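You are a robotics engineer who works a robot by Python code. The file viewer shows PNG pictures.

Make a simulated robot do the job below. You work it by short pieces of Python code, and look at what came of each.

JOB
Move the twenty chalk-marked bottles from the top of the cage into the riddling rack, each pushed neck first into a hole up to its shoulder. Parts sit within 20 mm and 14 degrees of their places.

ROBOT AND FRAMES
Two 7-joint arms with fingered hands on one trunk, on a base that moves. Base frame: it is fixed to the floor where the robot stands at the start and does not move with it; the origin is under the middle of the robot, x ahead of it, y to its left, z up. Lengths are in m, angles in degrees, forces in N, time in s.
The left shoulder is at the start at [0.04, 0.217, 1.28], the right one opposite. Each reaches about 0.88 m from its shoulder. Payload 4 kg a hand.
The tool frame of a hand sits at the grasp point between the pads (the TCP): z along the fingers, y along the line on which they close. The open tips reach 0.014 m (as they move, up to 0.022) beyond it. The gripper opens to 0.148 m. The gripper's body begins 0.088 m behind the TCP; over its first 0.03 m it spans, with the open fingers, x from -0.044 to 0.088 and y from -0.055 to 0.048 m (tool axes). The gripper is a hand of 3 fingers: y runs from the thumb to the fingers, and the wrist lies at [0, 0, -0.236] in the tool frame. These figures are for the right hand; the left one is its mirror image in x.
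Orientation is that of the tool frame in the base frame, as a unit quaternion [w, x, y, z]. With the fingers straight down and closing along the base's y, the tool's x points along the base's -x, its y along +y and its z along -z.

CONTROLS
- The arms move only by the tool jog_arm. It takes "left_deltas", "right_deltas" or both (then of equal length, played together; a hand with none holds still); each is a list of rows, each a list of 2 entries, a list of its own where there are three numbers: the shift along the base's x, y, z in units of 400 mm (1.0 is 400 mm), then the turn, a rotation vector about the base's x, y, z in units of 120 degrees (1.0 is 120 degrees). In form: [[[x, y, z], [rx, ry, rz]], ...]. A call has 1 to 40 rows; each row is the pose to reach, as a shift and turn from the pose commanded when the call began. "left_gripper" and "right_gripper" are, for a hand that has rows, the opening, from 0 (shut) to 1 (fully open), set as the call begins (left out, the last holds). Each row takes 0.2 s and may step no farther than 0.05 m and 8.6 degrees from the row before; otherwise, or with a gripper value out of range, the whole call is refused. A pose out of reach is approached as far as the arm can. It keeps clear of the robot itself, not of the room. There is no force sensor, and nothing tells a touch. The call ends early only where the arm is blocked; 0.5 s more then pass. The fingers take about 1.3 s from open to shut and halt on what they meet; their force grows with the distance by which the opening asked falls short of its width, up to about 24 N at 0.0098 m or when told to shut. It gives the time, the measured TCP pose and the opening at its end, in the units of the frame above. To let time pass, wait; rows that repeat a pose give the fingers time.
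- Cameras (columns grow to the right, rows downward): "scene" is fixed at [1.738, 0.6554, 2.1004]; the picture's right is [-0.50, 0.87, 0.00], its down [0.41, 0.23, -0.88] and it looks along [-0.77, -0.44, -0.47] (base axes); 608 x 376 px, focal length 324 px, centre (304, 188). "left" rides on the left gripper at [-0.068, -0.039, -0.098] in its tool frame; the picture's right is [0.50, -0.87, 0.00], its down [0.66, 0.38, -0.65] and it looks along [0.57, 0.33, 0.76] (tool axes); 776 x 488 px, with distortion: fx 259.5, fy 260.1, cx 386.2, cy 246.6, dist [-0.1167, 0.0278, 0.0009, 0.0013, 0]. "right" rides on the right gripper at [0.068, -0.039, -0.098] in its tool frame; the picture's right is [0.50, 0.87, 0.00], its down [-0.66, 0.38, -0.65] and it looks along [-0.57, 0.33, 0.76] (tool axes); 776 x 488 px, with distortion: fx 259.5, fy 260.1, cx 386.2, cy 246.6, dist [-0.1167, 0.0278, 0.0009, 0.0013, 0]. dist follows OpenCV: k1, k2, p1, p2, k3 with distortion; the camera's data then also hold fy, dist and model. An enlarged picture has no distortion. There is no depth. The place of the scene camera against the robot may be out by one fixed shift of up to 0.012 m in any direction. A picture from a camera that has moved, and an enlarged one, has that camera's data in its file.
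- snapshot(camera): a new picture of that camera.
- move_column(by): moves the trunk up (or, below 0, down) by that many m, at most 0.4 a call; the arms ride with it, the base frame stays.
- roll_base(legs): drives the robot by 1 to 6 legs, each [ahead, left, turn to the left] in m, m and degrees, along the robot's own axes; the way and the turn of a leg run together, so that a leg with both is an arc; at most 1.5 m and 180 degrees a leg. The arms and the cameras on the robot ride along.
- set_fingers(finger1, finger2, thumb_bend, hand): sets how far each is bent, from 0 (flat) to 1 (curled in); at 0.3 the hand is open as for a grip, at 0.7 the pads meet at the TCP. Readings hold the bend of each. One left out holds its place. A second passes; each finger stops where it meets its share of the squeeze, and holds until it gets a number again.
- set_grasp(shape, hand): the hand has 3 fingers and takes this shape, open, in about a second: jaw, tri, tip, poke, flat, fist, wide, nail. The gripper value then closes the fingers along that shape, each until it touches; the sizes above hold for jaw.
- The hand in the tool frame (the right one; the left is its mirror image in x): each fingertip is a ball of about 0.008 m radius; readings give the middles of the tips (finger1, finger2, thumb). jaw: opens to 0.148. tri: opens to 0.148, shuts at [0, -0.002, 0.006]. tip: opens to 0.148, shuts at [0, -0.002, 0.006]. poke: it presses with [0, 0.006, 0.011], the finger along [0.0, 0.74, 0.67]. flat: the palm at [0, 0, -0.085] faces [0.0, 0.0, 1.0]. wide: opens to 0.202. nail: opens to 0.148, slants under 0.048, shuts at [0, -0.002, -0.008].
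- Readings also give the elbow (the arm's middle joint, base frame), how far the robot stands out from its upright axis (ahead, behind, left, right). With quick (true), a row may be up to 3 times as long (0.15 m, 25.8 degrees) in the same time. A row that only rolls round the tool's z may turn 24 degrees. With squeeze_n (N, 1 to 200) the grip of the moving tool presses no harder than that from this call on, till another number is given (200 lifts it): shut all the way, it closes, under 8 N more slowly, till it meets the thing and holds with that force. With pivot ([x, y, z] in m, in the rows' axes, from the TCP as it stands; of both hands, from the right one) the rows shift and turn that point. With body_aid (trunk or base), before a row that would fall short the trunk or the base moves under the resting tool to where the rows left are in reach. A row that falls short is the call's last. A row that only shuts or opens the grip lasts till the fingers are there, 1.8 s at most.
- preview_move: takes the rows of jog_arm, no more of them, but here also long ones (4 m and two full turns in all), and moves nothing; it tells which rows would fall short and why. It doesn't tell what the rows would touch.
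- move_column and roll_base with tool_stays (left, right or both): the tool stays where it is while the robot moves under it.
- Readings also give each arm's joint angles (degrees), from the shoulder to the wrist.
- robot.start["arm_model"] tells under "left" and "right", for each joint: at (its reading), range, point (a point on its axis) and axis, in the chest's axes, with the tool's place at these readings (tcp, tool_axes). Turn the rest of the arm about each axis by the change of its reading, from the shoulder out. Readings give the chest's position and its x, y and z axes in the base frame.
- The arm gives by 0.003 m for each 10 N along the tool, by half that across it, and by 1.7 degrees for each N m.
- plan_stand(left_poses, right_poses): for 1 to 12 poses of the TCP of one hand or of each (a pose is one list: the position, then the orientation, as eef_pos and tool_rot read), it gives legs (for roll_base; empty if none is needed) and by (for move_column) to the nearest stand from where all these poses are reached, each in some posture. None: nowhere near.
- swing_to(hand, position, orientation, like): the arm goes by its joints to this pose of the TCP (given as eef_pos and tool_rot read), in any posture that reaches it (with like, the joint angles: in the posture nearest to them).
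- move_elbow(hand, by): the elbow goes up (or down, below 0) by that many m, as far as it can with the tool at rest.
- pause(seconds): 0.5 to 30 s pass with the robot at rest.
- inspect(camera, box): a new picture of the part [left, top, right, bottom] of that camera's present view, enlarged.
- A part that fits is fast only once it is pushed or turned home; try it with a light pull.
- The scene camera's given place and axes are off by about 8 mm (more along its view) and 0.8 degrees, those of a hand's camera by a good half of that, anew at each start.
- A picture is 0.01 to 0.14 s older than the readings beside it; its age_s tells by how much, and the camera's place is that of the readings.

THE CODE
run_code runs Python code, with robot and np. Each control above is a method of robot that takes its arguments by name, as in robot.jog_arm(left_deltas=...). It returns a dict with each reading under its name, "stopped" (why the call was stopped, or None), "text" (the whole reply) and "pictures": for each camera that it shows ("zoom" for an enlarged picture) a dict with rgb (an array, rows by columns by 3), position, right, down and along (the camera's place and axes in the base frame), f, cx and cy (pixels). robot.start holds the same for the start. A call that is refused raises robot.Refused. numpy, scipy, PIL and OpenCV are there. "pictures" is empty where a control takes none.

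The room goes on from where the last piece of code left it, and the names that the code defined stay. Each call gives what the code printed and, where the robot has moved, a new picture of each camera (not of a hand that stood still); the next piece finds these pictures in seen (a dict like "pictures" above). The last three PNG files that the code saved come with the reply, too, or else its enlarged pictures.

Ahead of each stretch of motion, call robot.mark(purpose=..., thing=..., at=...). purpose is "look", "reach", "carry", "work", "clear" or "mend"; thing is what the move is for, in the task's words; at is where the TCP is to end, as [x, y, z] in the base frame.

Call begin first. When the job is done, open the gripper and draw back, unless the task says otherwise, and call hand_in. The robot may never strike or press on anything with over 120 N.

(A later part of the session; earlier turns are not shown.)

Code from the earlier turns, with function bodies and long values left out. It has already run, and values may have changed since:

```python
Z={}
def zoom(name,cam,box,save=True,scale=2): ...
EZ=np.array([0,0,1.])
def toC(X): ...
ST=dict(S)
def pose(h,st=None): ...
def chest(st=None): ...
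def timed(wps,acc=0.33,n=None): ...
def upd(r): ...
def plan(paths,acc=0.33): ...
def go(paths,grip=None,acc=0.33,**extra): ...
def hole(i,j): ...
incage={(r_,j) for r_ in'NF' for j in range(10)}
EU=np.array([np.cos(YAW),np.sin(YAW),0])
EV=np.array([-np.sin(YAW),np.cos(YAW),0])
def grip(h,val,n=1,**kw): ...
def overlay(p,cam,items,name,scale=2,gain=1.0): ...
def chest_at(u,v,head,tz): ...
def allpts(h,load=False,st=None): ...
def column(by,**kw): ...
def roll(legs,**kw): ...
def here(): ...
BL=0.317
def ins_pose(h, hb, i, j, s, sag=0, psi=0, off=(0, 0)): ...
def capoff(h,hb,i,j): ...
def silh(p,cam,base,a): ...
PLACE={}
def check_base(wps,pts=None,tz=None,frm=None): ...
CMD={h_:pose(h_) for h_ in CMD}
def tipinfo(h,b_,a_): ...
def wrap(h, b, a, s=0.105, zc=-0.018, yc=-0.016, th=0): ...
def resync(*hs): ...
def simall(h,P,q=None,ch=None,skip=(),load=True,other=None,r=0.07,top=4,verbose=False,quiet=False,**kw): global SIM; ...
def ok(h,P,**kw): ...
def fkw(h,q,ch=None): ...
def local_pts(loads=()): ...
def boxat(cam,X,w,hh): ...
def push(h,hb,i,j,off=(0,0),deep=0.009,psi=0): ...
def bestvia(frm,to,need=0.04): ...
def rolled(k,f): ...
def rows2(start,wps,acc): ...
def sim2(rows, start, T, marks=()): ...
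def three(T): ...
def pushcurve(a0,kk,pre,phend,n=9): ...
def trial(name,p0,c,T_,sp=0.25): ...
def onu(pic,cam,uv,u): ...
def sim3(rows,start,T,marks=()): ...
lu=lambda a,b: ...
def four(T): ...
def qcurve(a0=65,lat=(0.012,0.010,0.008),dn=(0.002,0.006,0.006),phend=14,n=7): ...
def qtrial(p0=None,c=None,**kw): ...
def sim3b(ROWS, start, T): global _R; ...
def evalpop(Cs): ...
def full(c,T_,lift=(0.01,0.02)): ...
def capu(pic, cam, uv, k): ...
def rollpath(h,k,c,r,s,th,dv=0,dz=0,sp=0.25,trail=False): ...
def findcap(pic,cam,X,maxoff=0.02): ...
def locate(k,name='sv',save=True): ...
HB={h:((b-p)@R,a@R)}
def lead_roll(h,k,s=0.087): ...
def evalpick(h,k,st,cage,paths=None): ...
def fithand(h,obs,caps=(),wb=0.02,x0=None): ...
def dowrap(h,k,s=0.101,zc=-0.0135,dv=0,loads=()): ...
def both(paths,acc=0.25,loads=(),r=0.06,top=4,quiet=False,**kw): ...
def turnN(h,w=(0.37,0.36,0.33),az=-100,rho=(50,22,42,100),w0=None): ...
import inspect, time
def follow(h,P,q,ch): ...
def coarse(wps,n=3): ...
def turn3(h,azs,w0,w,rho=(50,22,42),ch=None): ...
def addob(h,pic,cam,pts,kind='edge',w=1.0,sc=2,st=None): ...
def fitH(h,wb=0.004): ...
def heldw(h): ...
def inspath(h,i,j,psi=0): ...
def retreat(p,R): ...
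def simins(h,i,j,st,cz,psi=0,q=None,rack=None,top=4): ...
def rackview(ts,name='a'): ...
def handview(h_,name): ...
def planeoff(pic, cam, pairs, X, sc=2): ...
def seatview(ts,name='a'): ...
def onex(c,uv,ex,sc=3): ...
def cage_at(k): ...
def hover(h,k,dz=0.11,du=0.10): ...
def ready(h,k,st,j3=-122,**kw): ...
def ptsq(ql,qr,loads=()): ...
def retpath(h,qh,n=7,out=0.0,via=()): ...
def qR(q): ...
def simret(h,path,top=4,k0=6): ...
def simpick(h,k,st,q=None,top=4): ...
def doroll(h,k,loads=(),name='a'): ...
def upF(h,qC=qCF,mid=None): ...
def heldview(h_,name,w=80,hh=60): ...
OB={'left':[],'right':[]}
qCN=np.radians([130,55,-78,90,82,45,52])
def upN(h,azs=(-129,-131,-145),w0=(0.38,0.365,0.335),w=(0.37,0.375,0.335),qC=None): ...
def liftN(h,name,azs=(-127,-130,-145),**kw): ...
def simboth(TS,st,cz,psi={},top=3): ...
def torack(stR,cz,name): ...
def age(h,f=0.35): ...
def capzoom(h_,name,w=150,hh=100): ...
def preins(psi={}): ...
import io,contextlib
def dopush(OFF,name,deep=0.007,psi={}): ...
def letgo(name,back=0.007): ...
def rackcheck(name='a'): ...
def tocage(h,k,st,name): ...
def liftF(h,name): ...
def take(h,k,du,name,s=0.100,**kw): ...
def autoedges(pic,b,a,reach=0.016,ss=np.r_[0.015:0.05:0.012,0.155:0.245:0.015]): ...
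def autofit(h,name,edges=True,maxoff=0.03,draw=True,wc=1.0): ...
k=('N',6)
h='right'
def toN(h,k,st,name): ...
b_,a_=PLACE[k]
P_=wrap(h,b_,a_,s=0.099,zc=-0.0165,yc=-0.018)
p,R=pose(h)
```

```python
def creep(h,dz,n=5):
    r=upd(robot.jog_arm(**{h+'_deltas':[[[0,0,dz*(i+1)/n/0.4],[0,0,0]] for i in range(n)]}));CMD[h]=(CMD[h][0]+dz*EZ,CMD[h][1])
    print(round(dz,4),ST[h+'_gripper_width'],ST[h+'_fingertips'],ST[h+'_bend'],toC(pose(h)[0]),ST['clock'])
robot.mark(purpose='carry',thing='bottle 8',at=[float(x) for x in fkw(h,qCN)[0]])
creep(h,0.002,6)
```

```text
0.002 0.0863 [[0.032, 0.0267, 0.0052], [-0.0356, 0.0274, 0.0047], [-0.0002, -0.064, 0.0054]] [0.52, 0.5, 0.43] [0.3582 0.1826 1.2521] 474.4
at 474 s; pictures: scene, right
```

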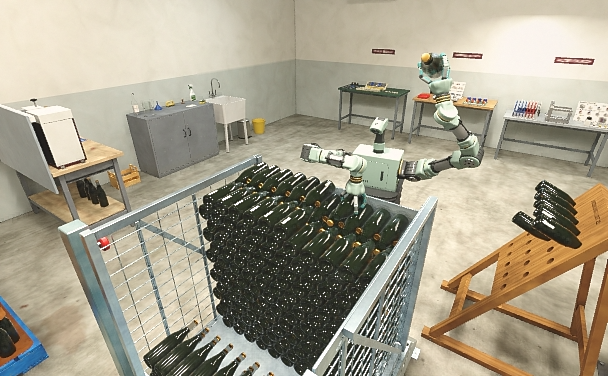

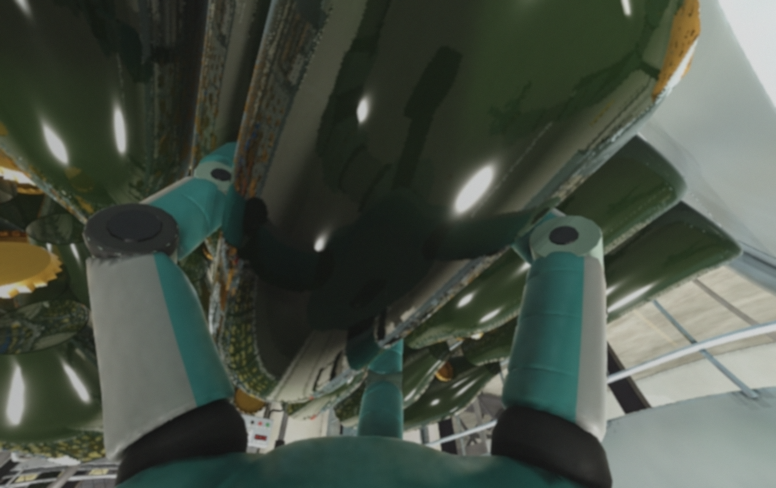

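```python
incage.discard(k);PLACE.pop(k);OB[h]=[]
def span(h): T=np.array(ST[h+'_fingertips']);return (T[0,1]+T[1,1])/2-T[2,1]
def liftN(h,name,azs=(-127,-130,-145),**kw):
    p,R=pose(h);wp=upN(h,azs,**kw)
    robot.mark(purpose='carry',thing=name,at=[float(x) for x in wp[-1][0]])
    r=go({h:[(p+0.006*EZ,R,0.1,0.002),(p+0.02*EZ+0.002*EU,R,0.25)]},acc=0.15);print('span',span(h))
    if not 0.07<ST[h+'_gripper_width']<0.0895 or span(h)>0.095: print('not closed in',ST[h+'_fingertips']);return
    wp=wp[2:];both({h:wp},acc=0.25,loads=('left','right'),r=0.05,top=5)
    assert SIM['margin'][0]>14 and abs(SIM['deg'][4]-80)<15 and min(v[0] for k_,v in SIM['res'].items() if 'low' not in k_ and k_!='bot-gate')>0.015
    r=go({h:wp},acc=0.25);print(ST[h+'_fingertips'])
    with contextlib.redirect_stdout(io.StringIO()): heldview(h,'a')
    autofit(h,'a');return True
liftN(h,'bottle 8')
```

```text
right C [0.3602 0.1839 1.2732] err(tool) mm [ 0.2  0.5 -2. ] deg [-0.5   0.39  0.09] w 0.0865 q [117.0, 16.4, -93.8, 97.6, -99.1, 109.5, 145.8] elb [ 0.3292 -0.1028  1.4994] t 475.8
span 0.0921
{'deg': [124, 54, -69, 91, 81, 40, 53], 'err': 0.0, 'margin': (22.4, 6, 17), 'dq': 9, 'n': 38, 'elb': [0.24, -0.32, 1.48], 'clear': [('bot-gate', (-0.002, 0, 0)), ('bot-lowN', (0.02, 0, 0)), ('hand-lowN', (0.032, 0, 10)), ('bot-lowF', (0.051, 0, 3)), ('hand-gate', (0.057, 0, 1))]}
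   thumb 0.54 fingers -0.01 axial -0.01..0.90
right C [ 0.3147 -0.1029  1.9075] err(tool) mm [-0.6  2.7  0.1] deg [ 0.09 -0.21  0.04] w 0.0797 q [124.2, 54.7, -67.6, 91.3, 81.2, 37.5, 53.2] elb [ 0.2362 -0.3255  1.4763] t 484.4
[[0.0247, 0.0235, 0.0043], [-0.0286, 0.0253, 0.005], [0.0001, -0.0682, 0.0026]]
right cap 0.93 edges 2
right s0 0.0995 yc,zc [-0.0167 -0.0101] tilt y,z [-1.  0.] cap [-0.2174 -0.0205 -0.01  ] rms 0.5
at 484 s; pictures: scene, right, left, oa.png
```

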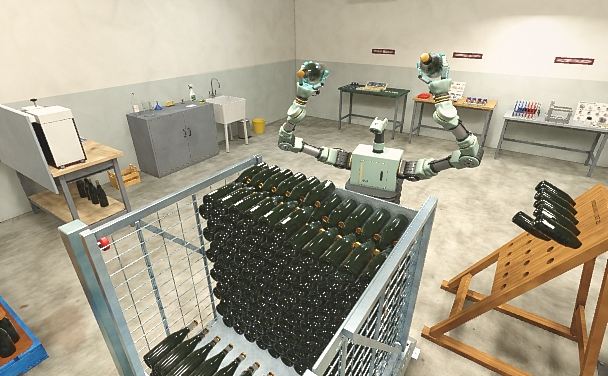

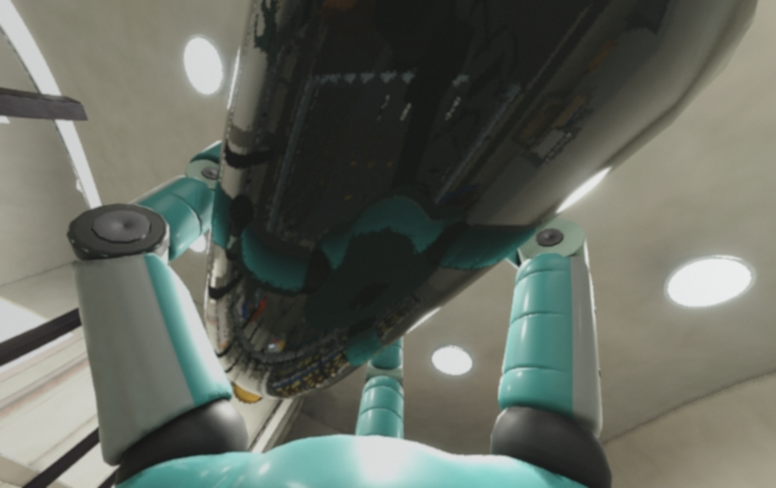

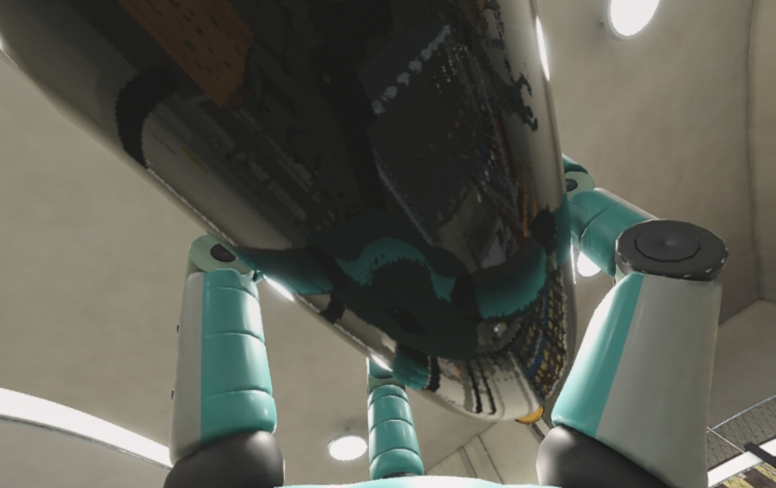

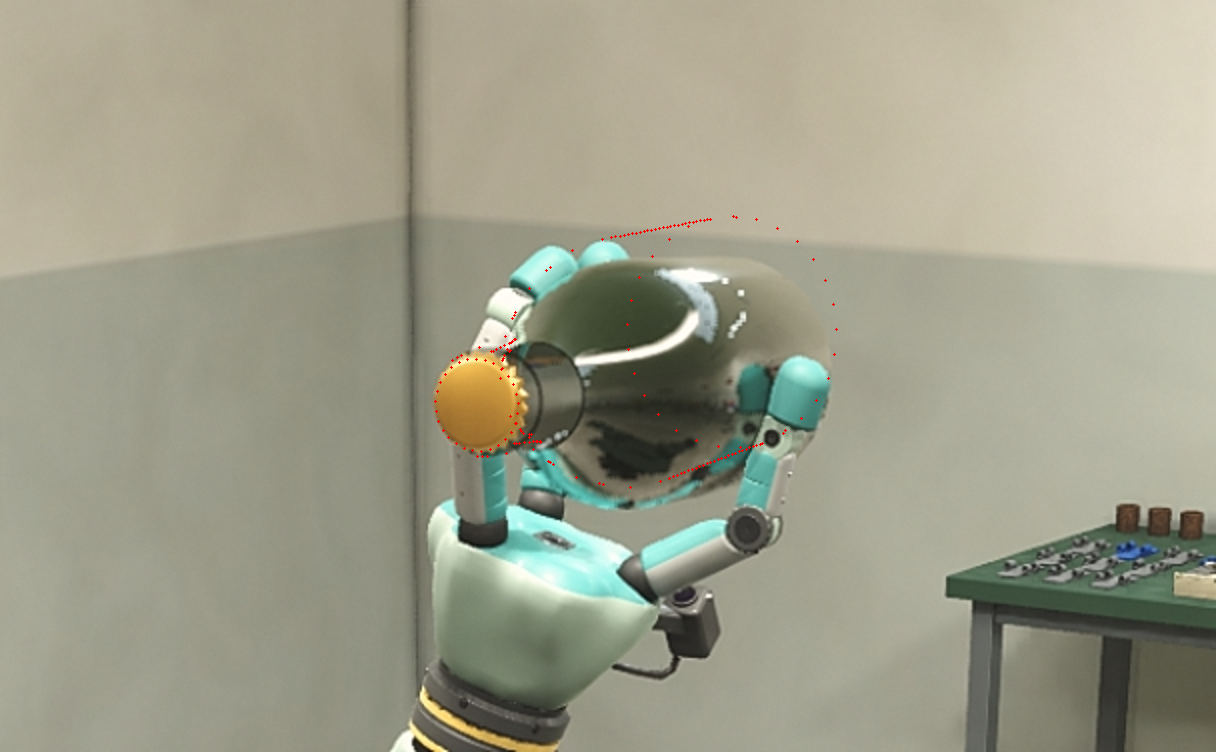

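```python
OB['right']=OB['right'][:1];addob('right',Z['a'],'S',[(640,259),(730,257),(790,284),(630,510),(700,493),(565,487),(828,345)],w=0.7);fitH('right')
src=inspect.getsource(autofit).replace("if edges else []","if edges and abs(a@(b-adj(pic,E['S'])['position']))/np.linalg.norm(b-adj(pic,E['S'])['position'])<0.8 else []");exec(src)
def inspath(h,i,j,psi=0):
    hb=HB[h];w=[(*ins_pose(h,hb,i,j,BL+0.10,sag=2,psi=psi,off=(0.003,0.001)),0.7,0.05),(*ins_pose(h,hb,i,j,BL+0.035,sag=2,psi=psi,off=(0.003,0.001)),0.35)]
    if i<3: w=[(*ins_pose(h,hb,i,j,BL+0.225,sag=0,psi=psi,off=((-0.02 if h=='left' else 0.02),0.05)),0.9,0.05)]+w
    return w
def simboth(TS,st,cz,psi={},top=3):
    ch=chest_at(*st,cz-1.28);Ps={};X={}
    for h_,t in TS.items():
        q=np.radians(ST[h_+'_joint angles']);ps=psi.get(h_,0)
        wp=[(*fkw(h_,q,ch),1)]+inspath(h_,*t,ps);pu=push(h_,HB[h_],*t,psi=ps)
        A=timed(wp,n=28);Ps[h_]=[A[int(i)] for i in np.linspace(1,len(A)-1,13)]+[w[:2] for w in pu]+[w[:2] for w in retreat(*pu[-1][:2])]
        simall(h_,Ps[h_],q=q,ch=ch,load=False,r=0.055,cage=(),quiet=True);X[h_]=SIM['X']
    for h_ in TS:
        o='left' if h_=='right' else 'right';q=np.radians(ST[h_+'_joint angles'])
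        simall(h_,Ps[h_][:12],q=q,ch=ch,load=True,r=0.055,cage=(),quiet=True,other=X.get(o));bot=sorted([(v[0],a) for a,v in SIM['res'].items() if a.startswith('bot')])[:2]
        simall(h_,Ps[h_],q=q,ch=ch,load=False,r=0.055,cage=(),quiet=True,other=X.get(o),top=top)
        print(st,cz,h_,'err',SIM['err'],'m',SIM['margin'],'seat',np.round(np.degrees(SIM['Q'][-4])).astype(int).tolist(),[(a,b[0]) for a,b in SIM['clear']],bot)
TS={'left':(2,1),'right':(2,3)}
for st,cz in[((-0.5,0.33,90),0.90),((-0.5,0.30,90),0.90),((-0.5,0.30,90),0.96),((-0.5,0.28,90),0.86)]: simboth(TS,st,cz)
```

```text
right s0 0.0998 yc,zc [-0.0187 -0.0202] tilt y,z [-0.4  2.8] cap [-0.217  -0.0204 -0.0097] rms 0.6
(-0.5, 0.33, 90) 0.9 left err 0.0001 m (7.3, 4, 6) seat [80, 21, -99, 66, 71, 106, 13] [('hand-r22', 0.019), ('arm-board', 0.03), ('hand-board', 0.031)] [(0.029, 'bot-r31'), (0.038, 'bot-r22')]
(-0.5, 0.33, 90) 0.9 right err 0.0001 m (6.4, 4, 6) seat [78, 23, -92, 72, 74, 97, 11] [('hand-r22', 0.016), ('hand-board', 0.038), ('arm-board', 0.046)] [(0.038, 'bot-r33'), (0.043, 'bot-r22')]
(-0.5, 0.3, 90) 0.9 left err 0.0001 m (12.8, 4, 6) seat [80, 16, -99, 54, 72, 102, 22] [('hand-r22', 0.019), ('arm-board', 0.03), ('hand-board', 0.031)] [(0.033, 'bot-r31'), (0.038, 'bot-r22')]
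(-0.5, 0.3, 90) 0.9 right err 0.0001 m (12.0, 4, 6) seat [78, 19, -91, 60, 74, 94, 19] [('hand-r22', 0.016), ('hand-board', 0.038), ('arm-board', 0.046)] [(0.037, 'bot-r33'), (0.043, 'bot-r22')]
(-0.5, 0.3, 90) 0.96 left err 0.0001 m (9.7, 4, 6) seat [74, 13, -99, 45, 67, 107, 25] [('hand-r22', 0.019), ('arm-board', 0.03), ('hand-board', 0.031)] [(0.029, 'bot-r31'), (0.038, 'bot-r22')]
(-0.5, 0.3, 90) 0.96 right err 0.0001 m (8.6, 4, 6) seat [72, 16, -91, 53, 67, 98, 22] [('hand-r22', 0.016), ('hand-board', 0.038), ('arm-board', 0.046)] [(0.035, 'bot-r33'), (0.043, 'bot-r22')]
(-0.5, 0.28, 90) 0.86 left err 0.0001 m (19.6, 4, 6) seat [84, 14, -98, 47, 77, 96, 28] [('hand-r22', 0.019), ('arm-board', 0.03), ('hand-board', 0.031)] [(0.031, 'bot-r31'), (0.038, 'bot-r22')]
(-0.5, 0.28, 90) 0.86 right err 0.0001 m (19.0, 4, 6) seat [82, 16, -91, 55, 78, 88, 24] [('hand-r22', 0.016), ('hand-board', 0.038), ('arm-board', 0.046)] [(0.041, 'bot-r33'), (0.043, 'bot-r22')]
at 484 s; pictures: none, as the robot has not moved
```

```python
def colto(z):
    d=z-chest()[0][2];lo,hi=ST['trunk travel left (down, up)'];d=min(max(d,lo+0.002),hi-0.002)
    for x in([d] if abs(d)<=0.4 else [np.sign(d)*0.4,d-np.sign(d)*0.4]):
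        r=column(x)
        if r.get('stopped'): break
    return r
def torack(stR,cz,name):
    via=bestvia(here(),stR);print(np.round(via,2).tolist());legs=check_base(via,local_pts(tuple(TS)))
    h_=list(TS)[0];robot.mark(purpose='carry',thing=name,at=[float(x) for x in inspath(h_,*TS[h_])[-1][0]])
    r=roll(legs)
    if r.get('stopped'): return
    r=colto(cz);print(here());resync()
    for h_,n_ in(('right','a'),('left','b')):
        if h_ in TS:
            with contextlib.redirect_stdout(io.StringIO()): heldview(h_,n_,100,64)
            age(h_,0.5);autofit(h_,n_)
torack((-0.5,0.285,90),0.87,'bottles 7 and 8')
```

```text
[[-0.14, 0.13, 82.03], [-0.5, 0.28, 90.0]]
base path [('N5', (0.042, 5)), ('outL', (0.044, 5)), ('gate', (0.053, 8)), ('N4', (0.06, 3)), ('column-gate', (0.066, 0))]
base (array([-0.5022,  0.2863]), np.float64(90.20767264106567)) [-0.4798, 0.3116, 86.2] out [0.424, 0.276, 0.547, 0.573] t 490.8
trunk [-0.105, 0.4] t 496.6
trunk [-0.04, 0.466] t 498.1
(np.float64(-0.5016916059060644), np.float64(0.2832318175848288), np.float64(90.20179890225572))
right cap None edges 12
right s0 0.1015 yc,zc [-0.0186 -0.0199] tilt y,z [-0.4  3.1] cap [-0.2152 -0.0201 -0.0082] rms 1.1
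left cap None edges 14
left s0 0.1000 yc,zc [-0.0218 -0.0201] tilt y,z [1.5 0.1] cap [ 0.2169 -0.0162 -0.0195] rms 0.6
at 498 s; pictures: scene, right, left, oa.png, ob.png
```

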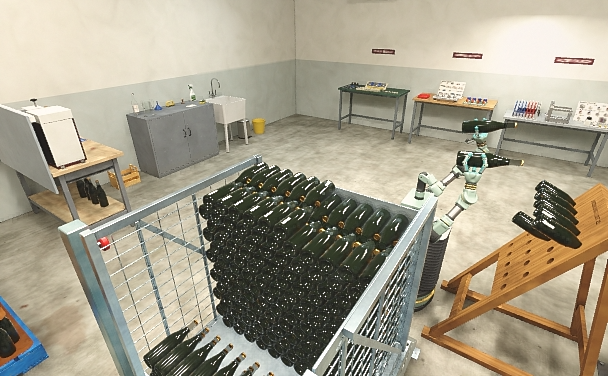

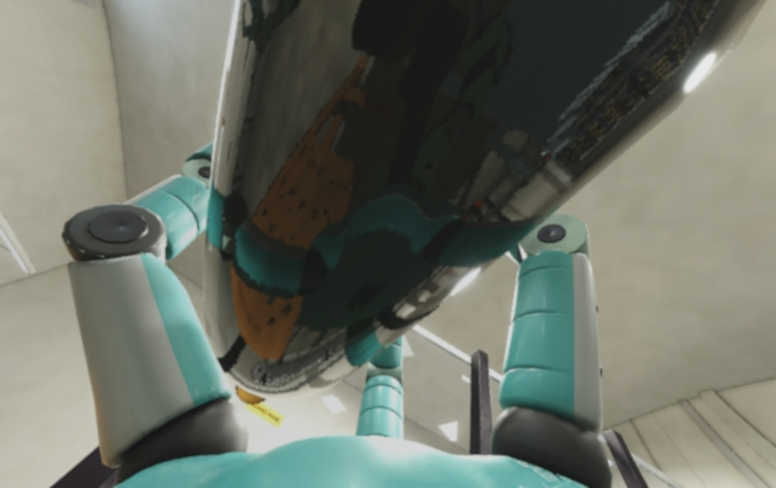

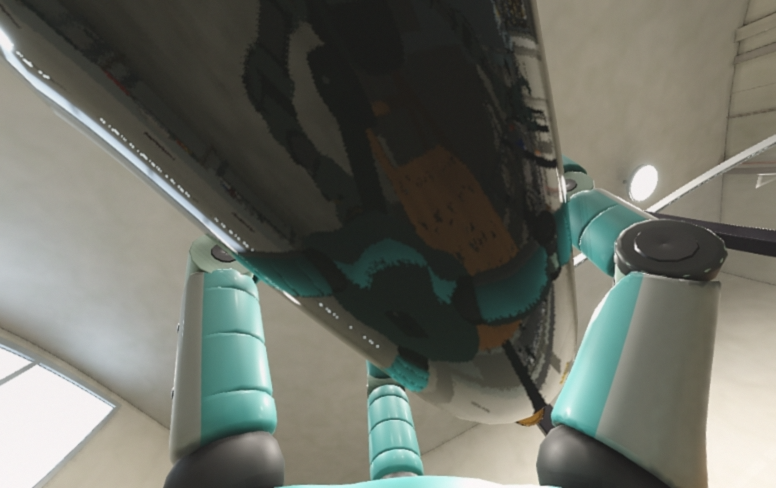

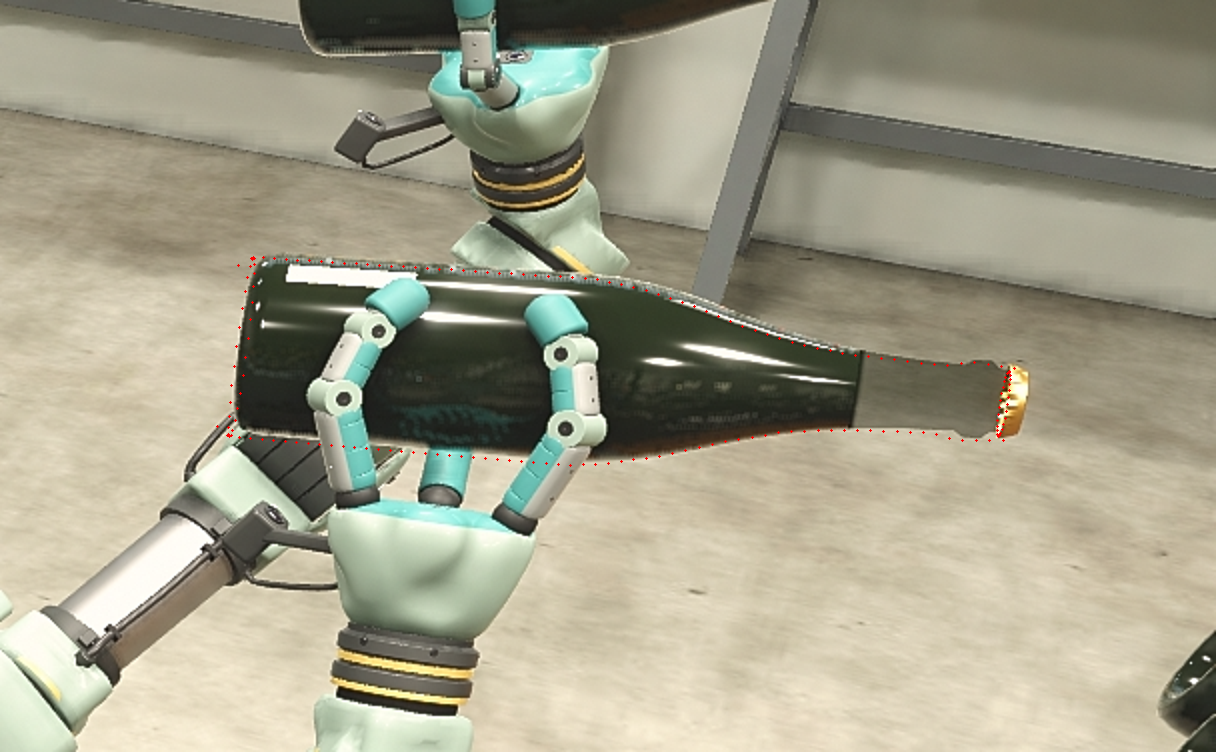

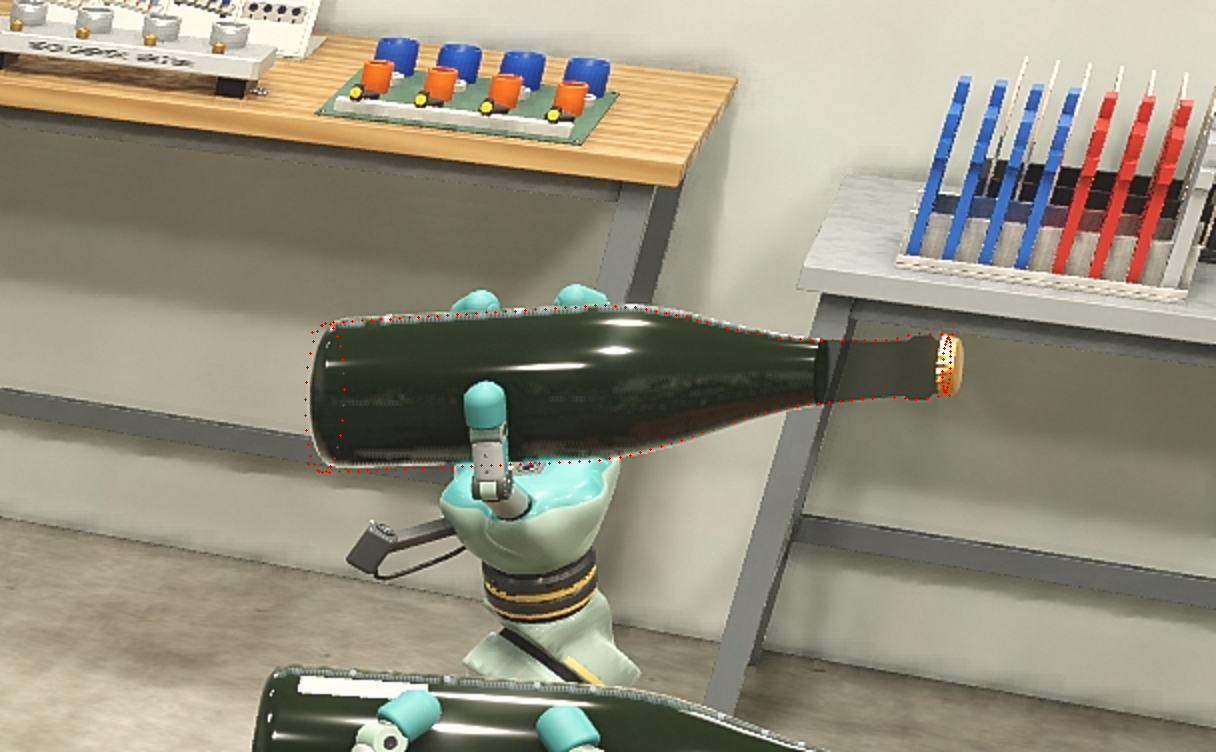

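```python
exec(inspect.getsource(findcap).replace("st_[i,4]>0.25*np.pi","st_[i,4]>0.12*np.pi").replace("(b_<0.5*r_)","(b_<0.55*r_)"))
addob('right',Z['a'],'S',[(1021,402)],'cap');addob('left',Z['b'],'S',[(955,365)],'cap');fitH('right');fitH('left')
def preins(psi={}):
    paths={h_:inspath(h_,*t,psi.get(h_,0)) for h_,t in TS.items()};P=plan(paths,0.25);X={}
    for h_ in P: simall(h_,P[h_],load=True,r=0.055,quiet=True,cage=());X[h_]=SIM['X']
    for h_ in P:
        o='left' if h_=='right' else 'right';ok(h_,P[h_],load=True,r=0.055,cage=(),top=3,other=X.get(o) or allpts(o));assert SIM['clear'][0][1][0]>0.018 and SIM['margin'][0]>8
    r=go(paths,acc=0.25)
    with contextlib.redirect_stdout(io.StringIO()):
        rackview(TS)
        for h_,n_ in(('left','b'),('right','c')):
            if h_ in TS: capzoom(h_,n_,230,150)
    for h_,t in TS.items(): capoff(h_,HB[h_],*t)
preins()
```

```text
right s0 0.0960 yc,zc [-0.0198 -0.0194] tilt y,z [-0.4  3.4] cap [-0.2206 -0.0214 -0.0065] rms 1.1
left s0 0.0974 yc,zc [-0.0211 -0.0205] tilt y,z [ 1.9 -0.1] cap [ 0.2194 -0.0139 -0.0207] rms 0.6
{'deg': [89, 31, -92, 97, 84, 98, -5], 'err': 0.0, 'margin': (18.3, 4, 9), 'dq': 11, 'n': 20, 'elb': [-0.88, 0.65, 0.86], 'clear': [('bot-r31', (0.03, 10, 7)), ('hand-r22', (0.032, 19, 25)), ('bot-r22', (0.037, 17, 3))]}
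{'deg': [84, 34, -85, 101, 89, 90, -9], 'err': 0.0001, 'margin': (16.3, 4, 9), 'dq': 14, 'n': 20, 'elb': [-0.11, 0.64, 0.84], 'clear': [('hand-r22', (0.036, 19, 25)), ('bot-board', (0.041, 19, 7)), ('bot-r33', (0.041, 9, 7))]}
left C [-0.6479  0.9018  1.0517] err(tool) mm [ 1.3  4.1 -0.1] deg [0.22 0.28 0.05] w 0.0775 q [89.5, 32.6, -92.5, 99.5, 84.7, 98.0, -6.0] elb [-0.8901  0.6465  0.8631] t 503.7
right C [-0.3552  0.8985  1.0513] err(tool) mm [ 0.1 -2.2 -0.8] deg [-0.05 -0.12 -0.05] w 0.0774 q [85.5, 34.0, -85.4, 103.3, 89.2, 91.8, -11.1] elb [-0.1053  0.6424  0.8434] t 503.7
cap vs hole mm (right, up, in) [ -1.3  -1.4 -33.6] axis deg [-0.   1.7]
cap vs hole mm (right, up, in) [  1.   -1.5 -35.1] axis deg [0.1 1.9]
at 504 s; pictures: scene, right, left, oa.png, ob.png, oc.png
```

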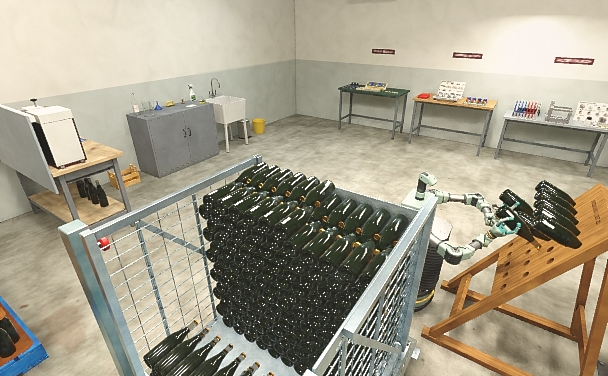

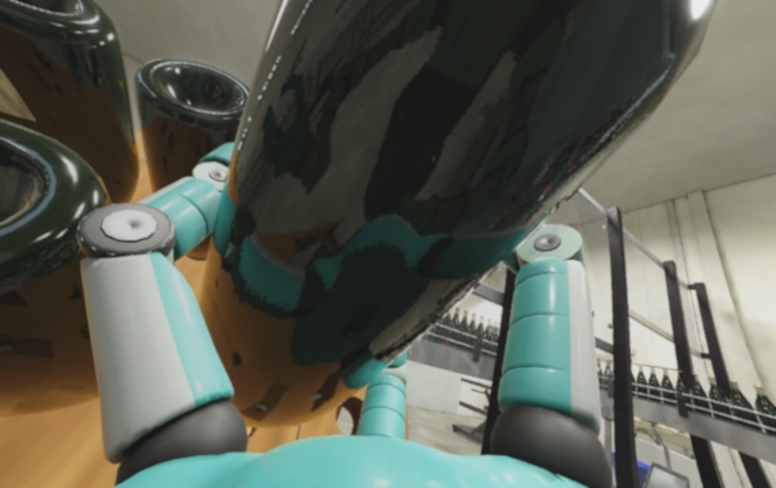

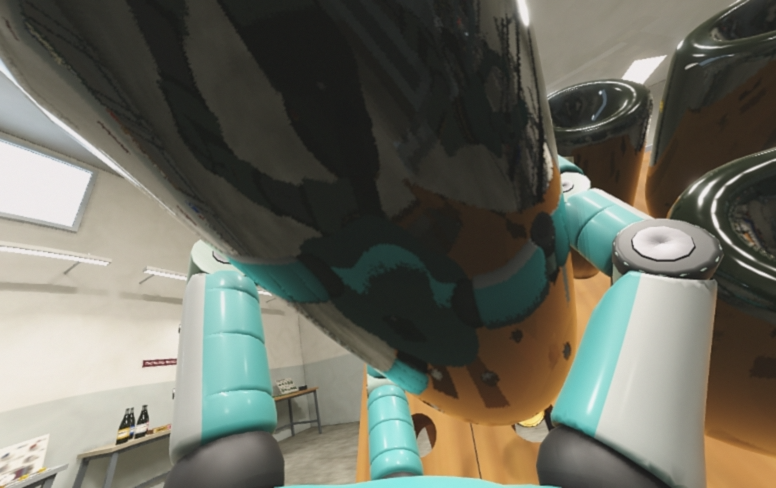

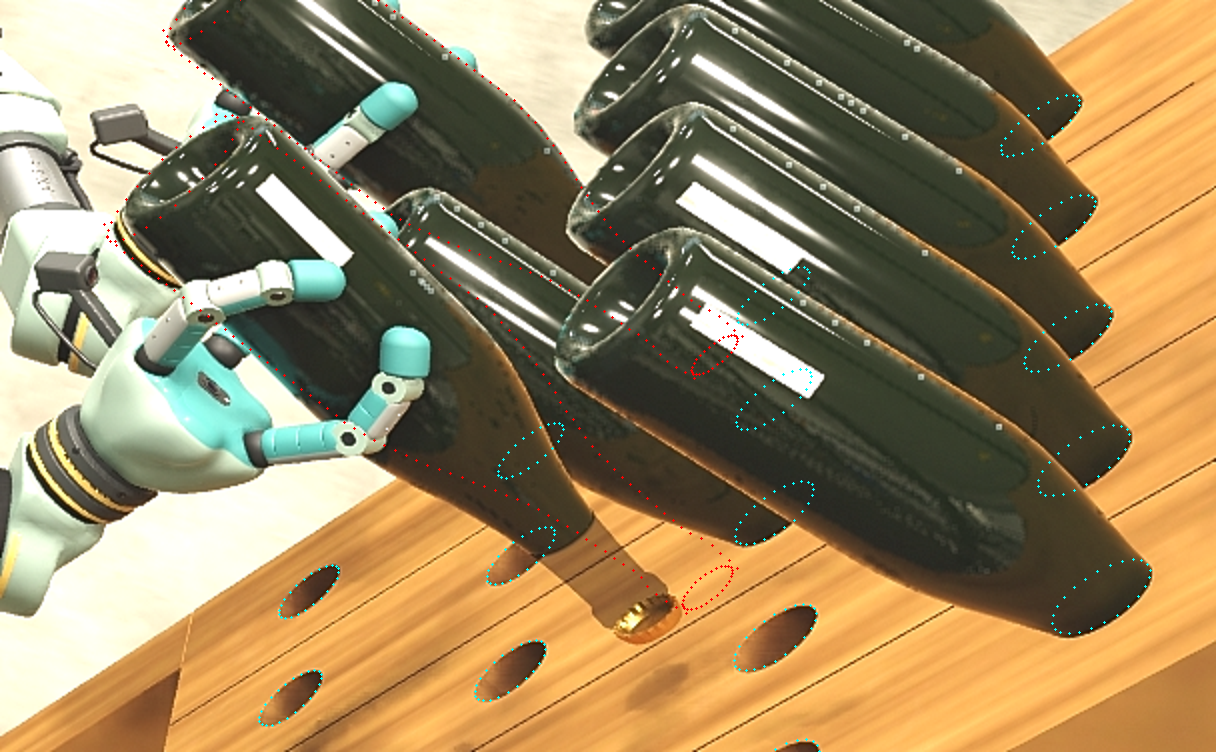

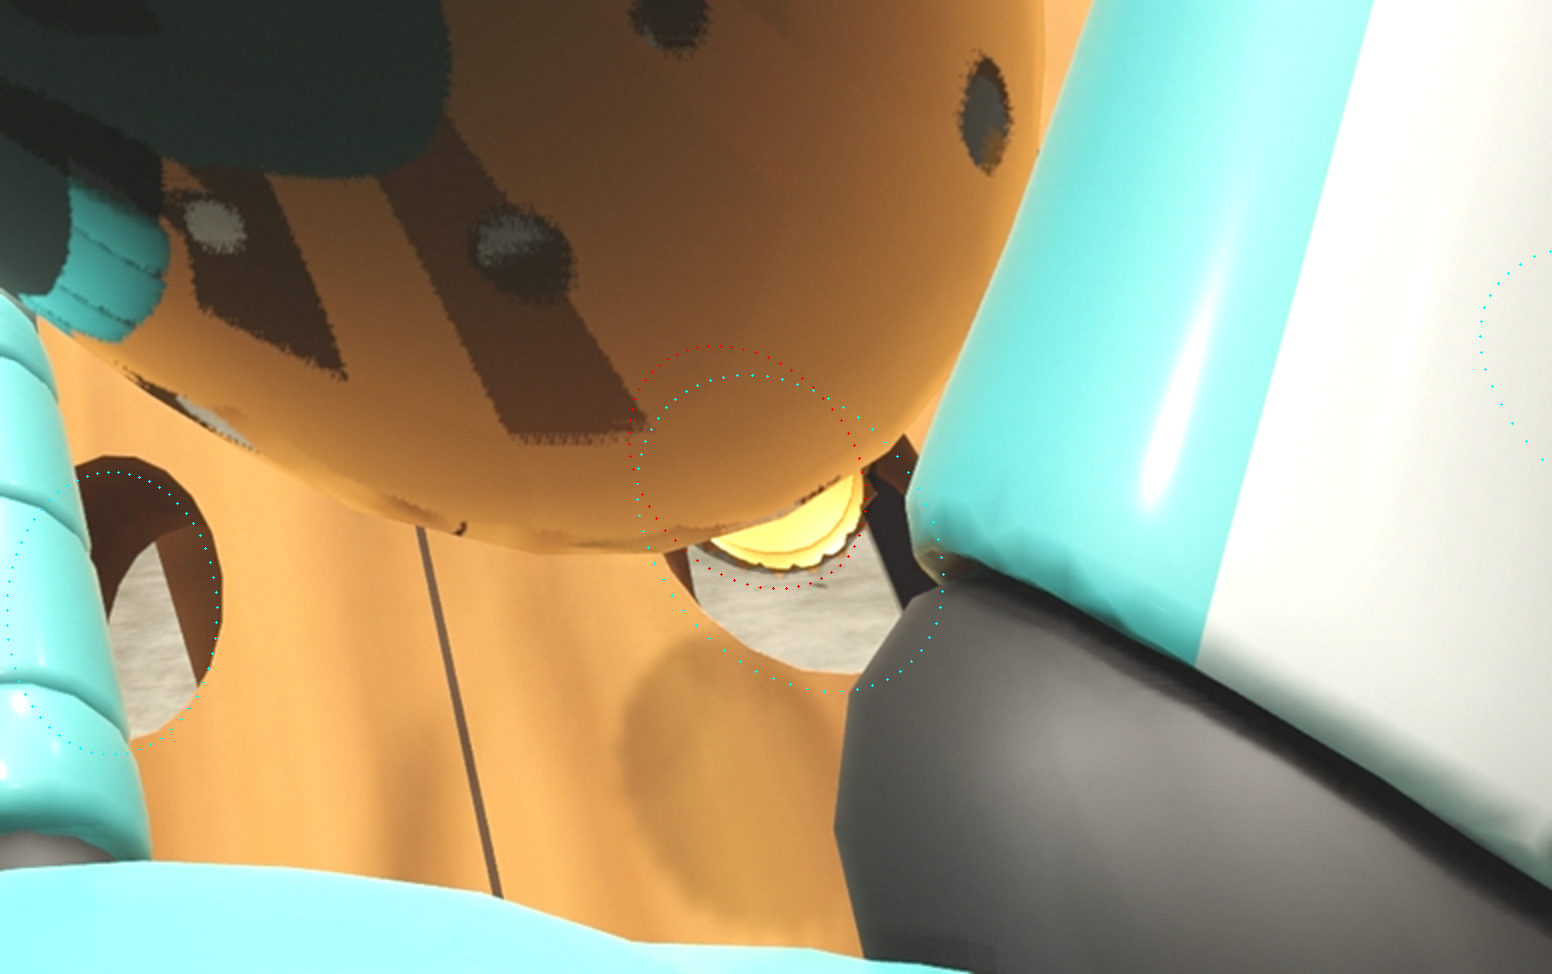

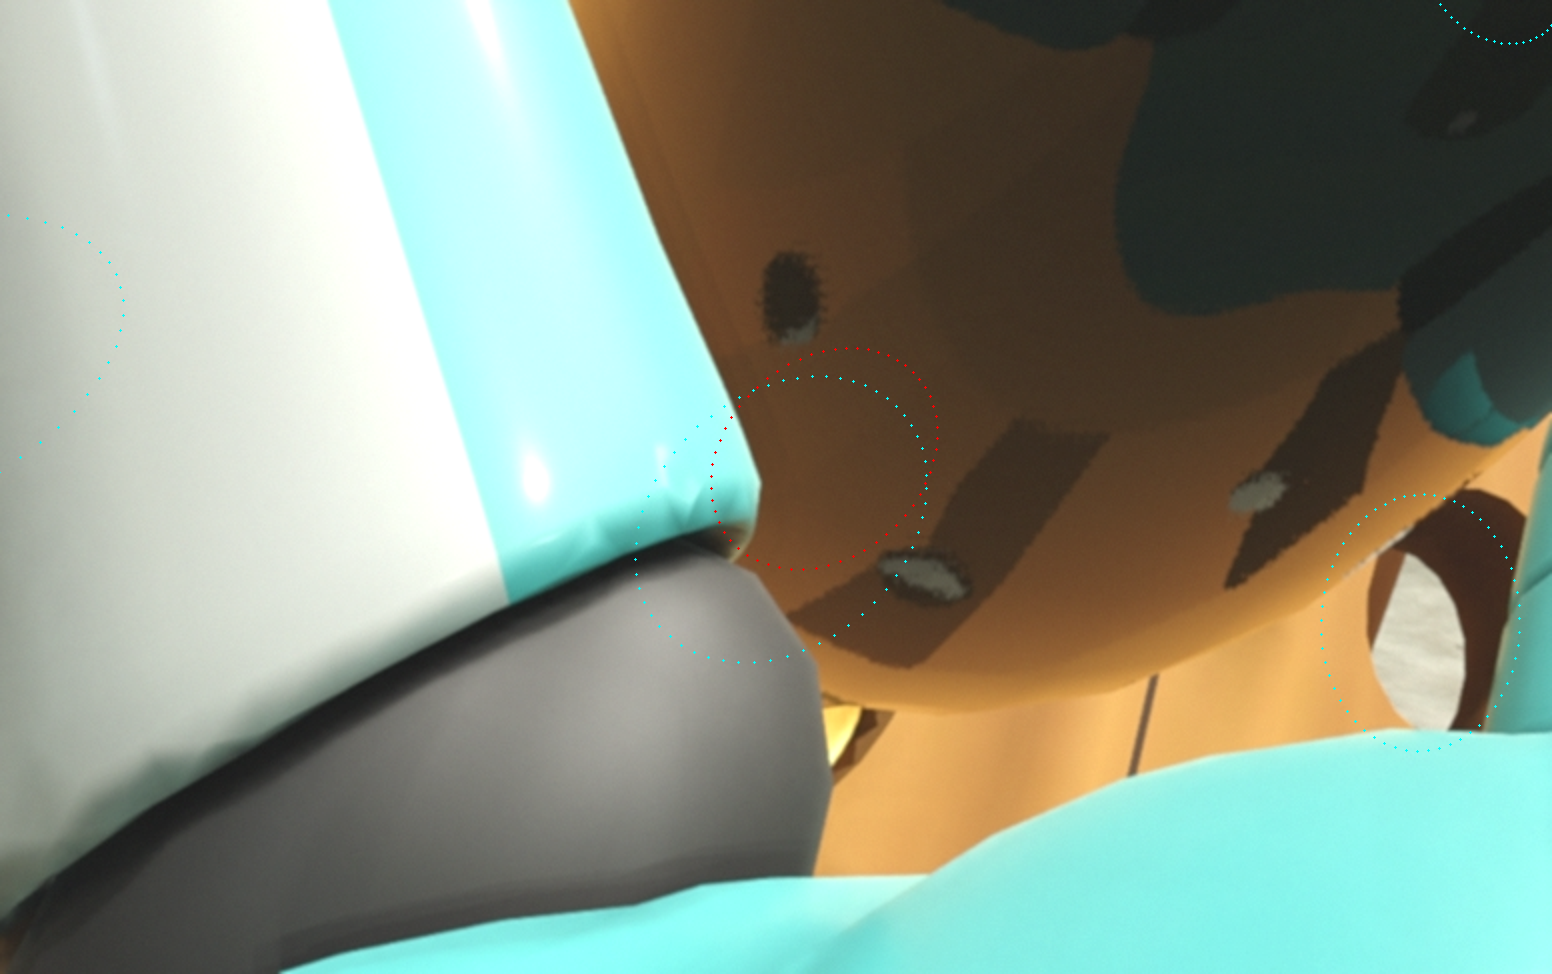

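```python
age('right',0.12);age('left',0.5)
addob('right',Z['a'],'S',[(653,626)],'cap');addob('right',Z['a'],'S',[(290,141),(430,275),(500,347),(555,455),(598,520),(140,243),(300,398),(400,470),(540,556),(585,600),(165,140)],w=0.7);addob('right',Z['c'],'R',[(752,690)],'cap',w=0.8)
addob('left',Z['b'],'L',[(758,456)],'cap',w=1.5);addob('left',Z['a'],'S',[(400,8),(520,104),(575,178),(185,58),(260,112)],w=0.7)
fitH('right');fitH('left')
print('right',planeoff(Z['c'],'R',[((1322,625),(1368,615)),((1422,494),(1468,489))],hole(2,3)))
print('left',planeoff(Z['b'],'L',[((110,472),(118,456)),((216,600),(222,588)),((835,691),(848,675)),((655,560),(668,552))],hole(2,1)))
def nearins(OFF,s=0.02):
    paths={h_:[(*ins_pose(h_,HB[h_],*TS[h_],BL+s,sag=2,off=OFF[h_]),0.25)] for h_ in OFF};P=plan(paths,0.15)
    for h_ in P: ok(h_,P[h_],load=False,r=0.055,top=2,cage=());assert SIM['clear'][0][1][0]>0.005
    r=go(paths,acc=0.15)
    with contextlib.redirect_stdout(io.StringIO()):
        rackview(TS)
        for h_,n_ in(('left','b'),('right','c')):
            if h_ in OFF: capzoom(h_,n_,230,150)
    for h_,t in TS.items(): capoff(h_,HB[h_],*t)
OFF={'left':(0.002,0.002),'right':(0.0065,0.0015)}
nearins(OFF)
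```

```text
right s0 0.0953 yc,zc [-0.0228 -0.0217] tilt y,z [ 1.1 -3.9] cap [-0.2211 -0.0185 -0.037 ] rms 0.9
left s0 0.0978 yc,zc [-0.0222 -0.0193] tilt y,z [ 1.6 -0.1] cap [ 0.2191 -0.0162 -0.0195] rms 0.4
right [[ 9.5  2.9]
 [10.9  2.8]]
left [[2.1 2.7]
 [1.5 1.7]
 [2.7 1.8]
 [2.5 0.9]]
{'deg': [89, 31, -93, 94, 84, 98, -3], 'err': 0.0, 'margin': (46.6, 4, 0), 'dq': 2, 'n': 5, 'elb': [-0.88, 0.65, 0.86], 'clear': [('hand-r22', (0.025, 4, 25)), ('hand-r31', (0.075, 0, 0))]}
{'deg': [84, 32, -87, 92, 78, 93, 1], 'err': 0.0, 'margin': (43.1, 4, 0), 'dq': 3, 'n': 5, 'elb': [-0.12, 0.65, 0.83], 'clear': [('hand-r22', (0.033, 4, 25)), ('hand-r33', (0.074, 4, 10))]}
left C [-0.6458  0.9121  1.0455] err(tool) mm [-0.6  3.9 -0.5] deg [0.17 0.03 0.31] w 0.0775 q [88.9, 31.0, -92.8, 95.7, 83.7, 98.0, -4.2] elb [-0.8848  0.6489  0.858 ] t 505.2
right C [-0.3467  0.9108  1.0492] err(tool) mm [ 0.6 -2.5 -0.4] deg [-0.16 -0.03 -0.16] w 0.0774 q [84.1, 32.0, -85.9, 93.3, 78.3, 93.0, -0.4] elb [-0.1187  0.6482  0.8349] t 505.2
cap vs hole mm (right, up, in) [  1.2   1.8 -21.7] axis deg [-0.3  2.2]
cap vs hole mm (right, up, in) [  6.6   1.5 -20.5] axis deg [0.1 2.1]
at 505 s; pictures: scene, right, left, oa.png, ob.png, oc.png
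```

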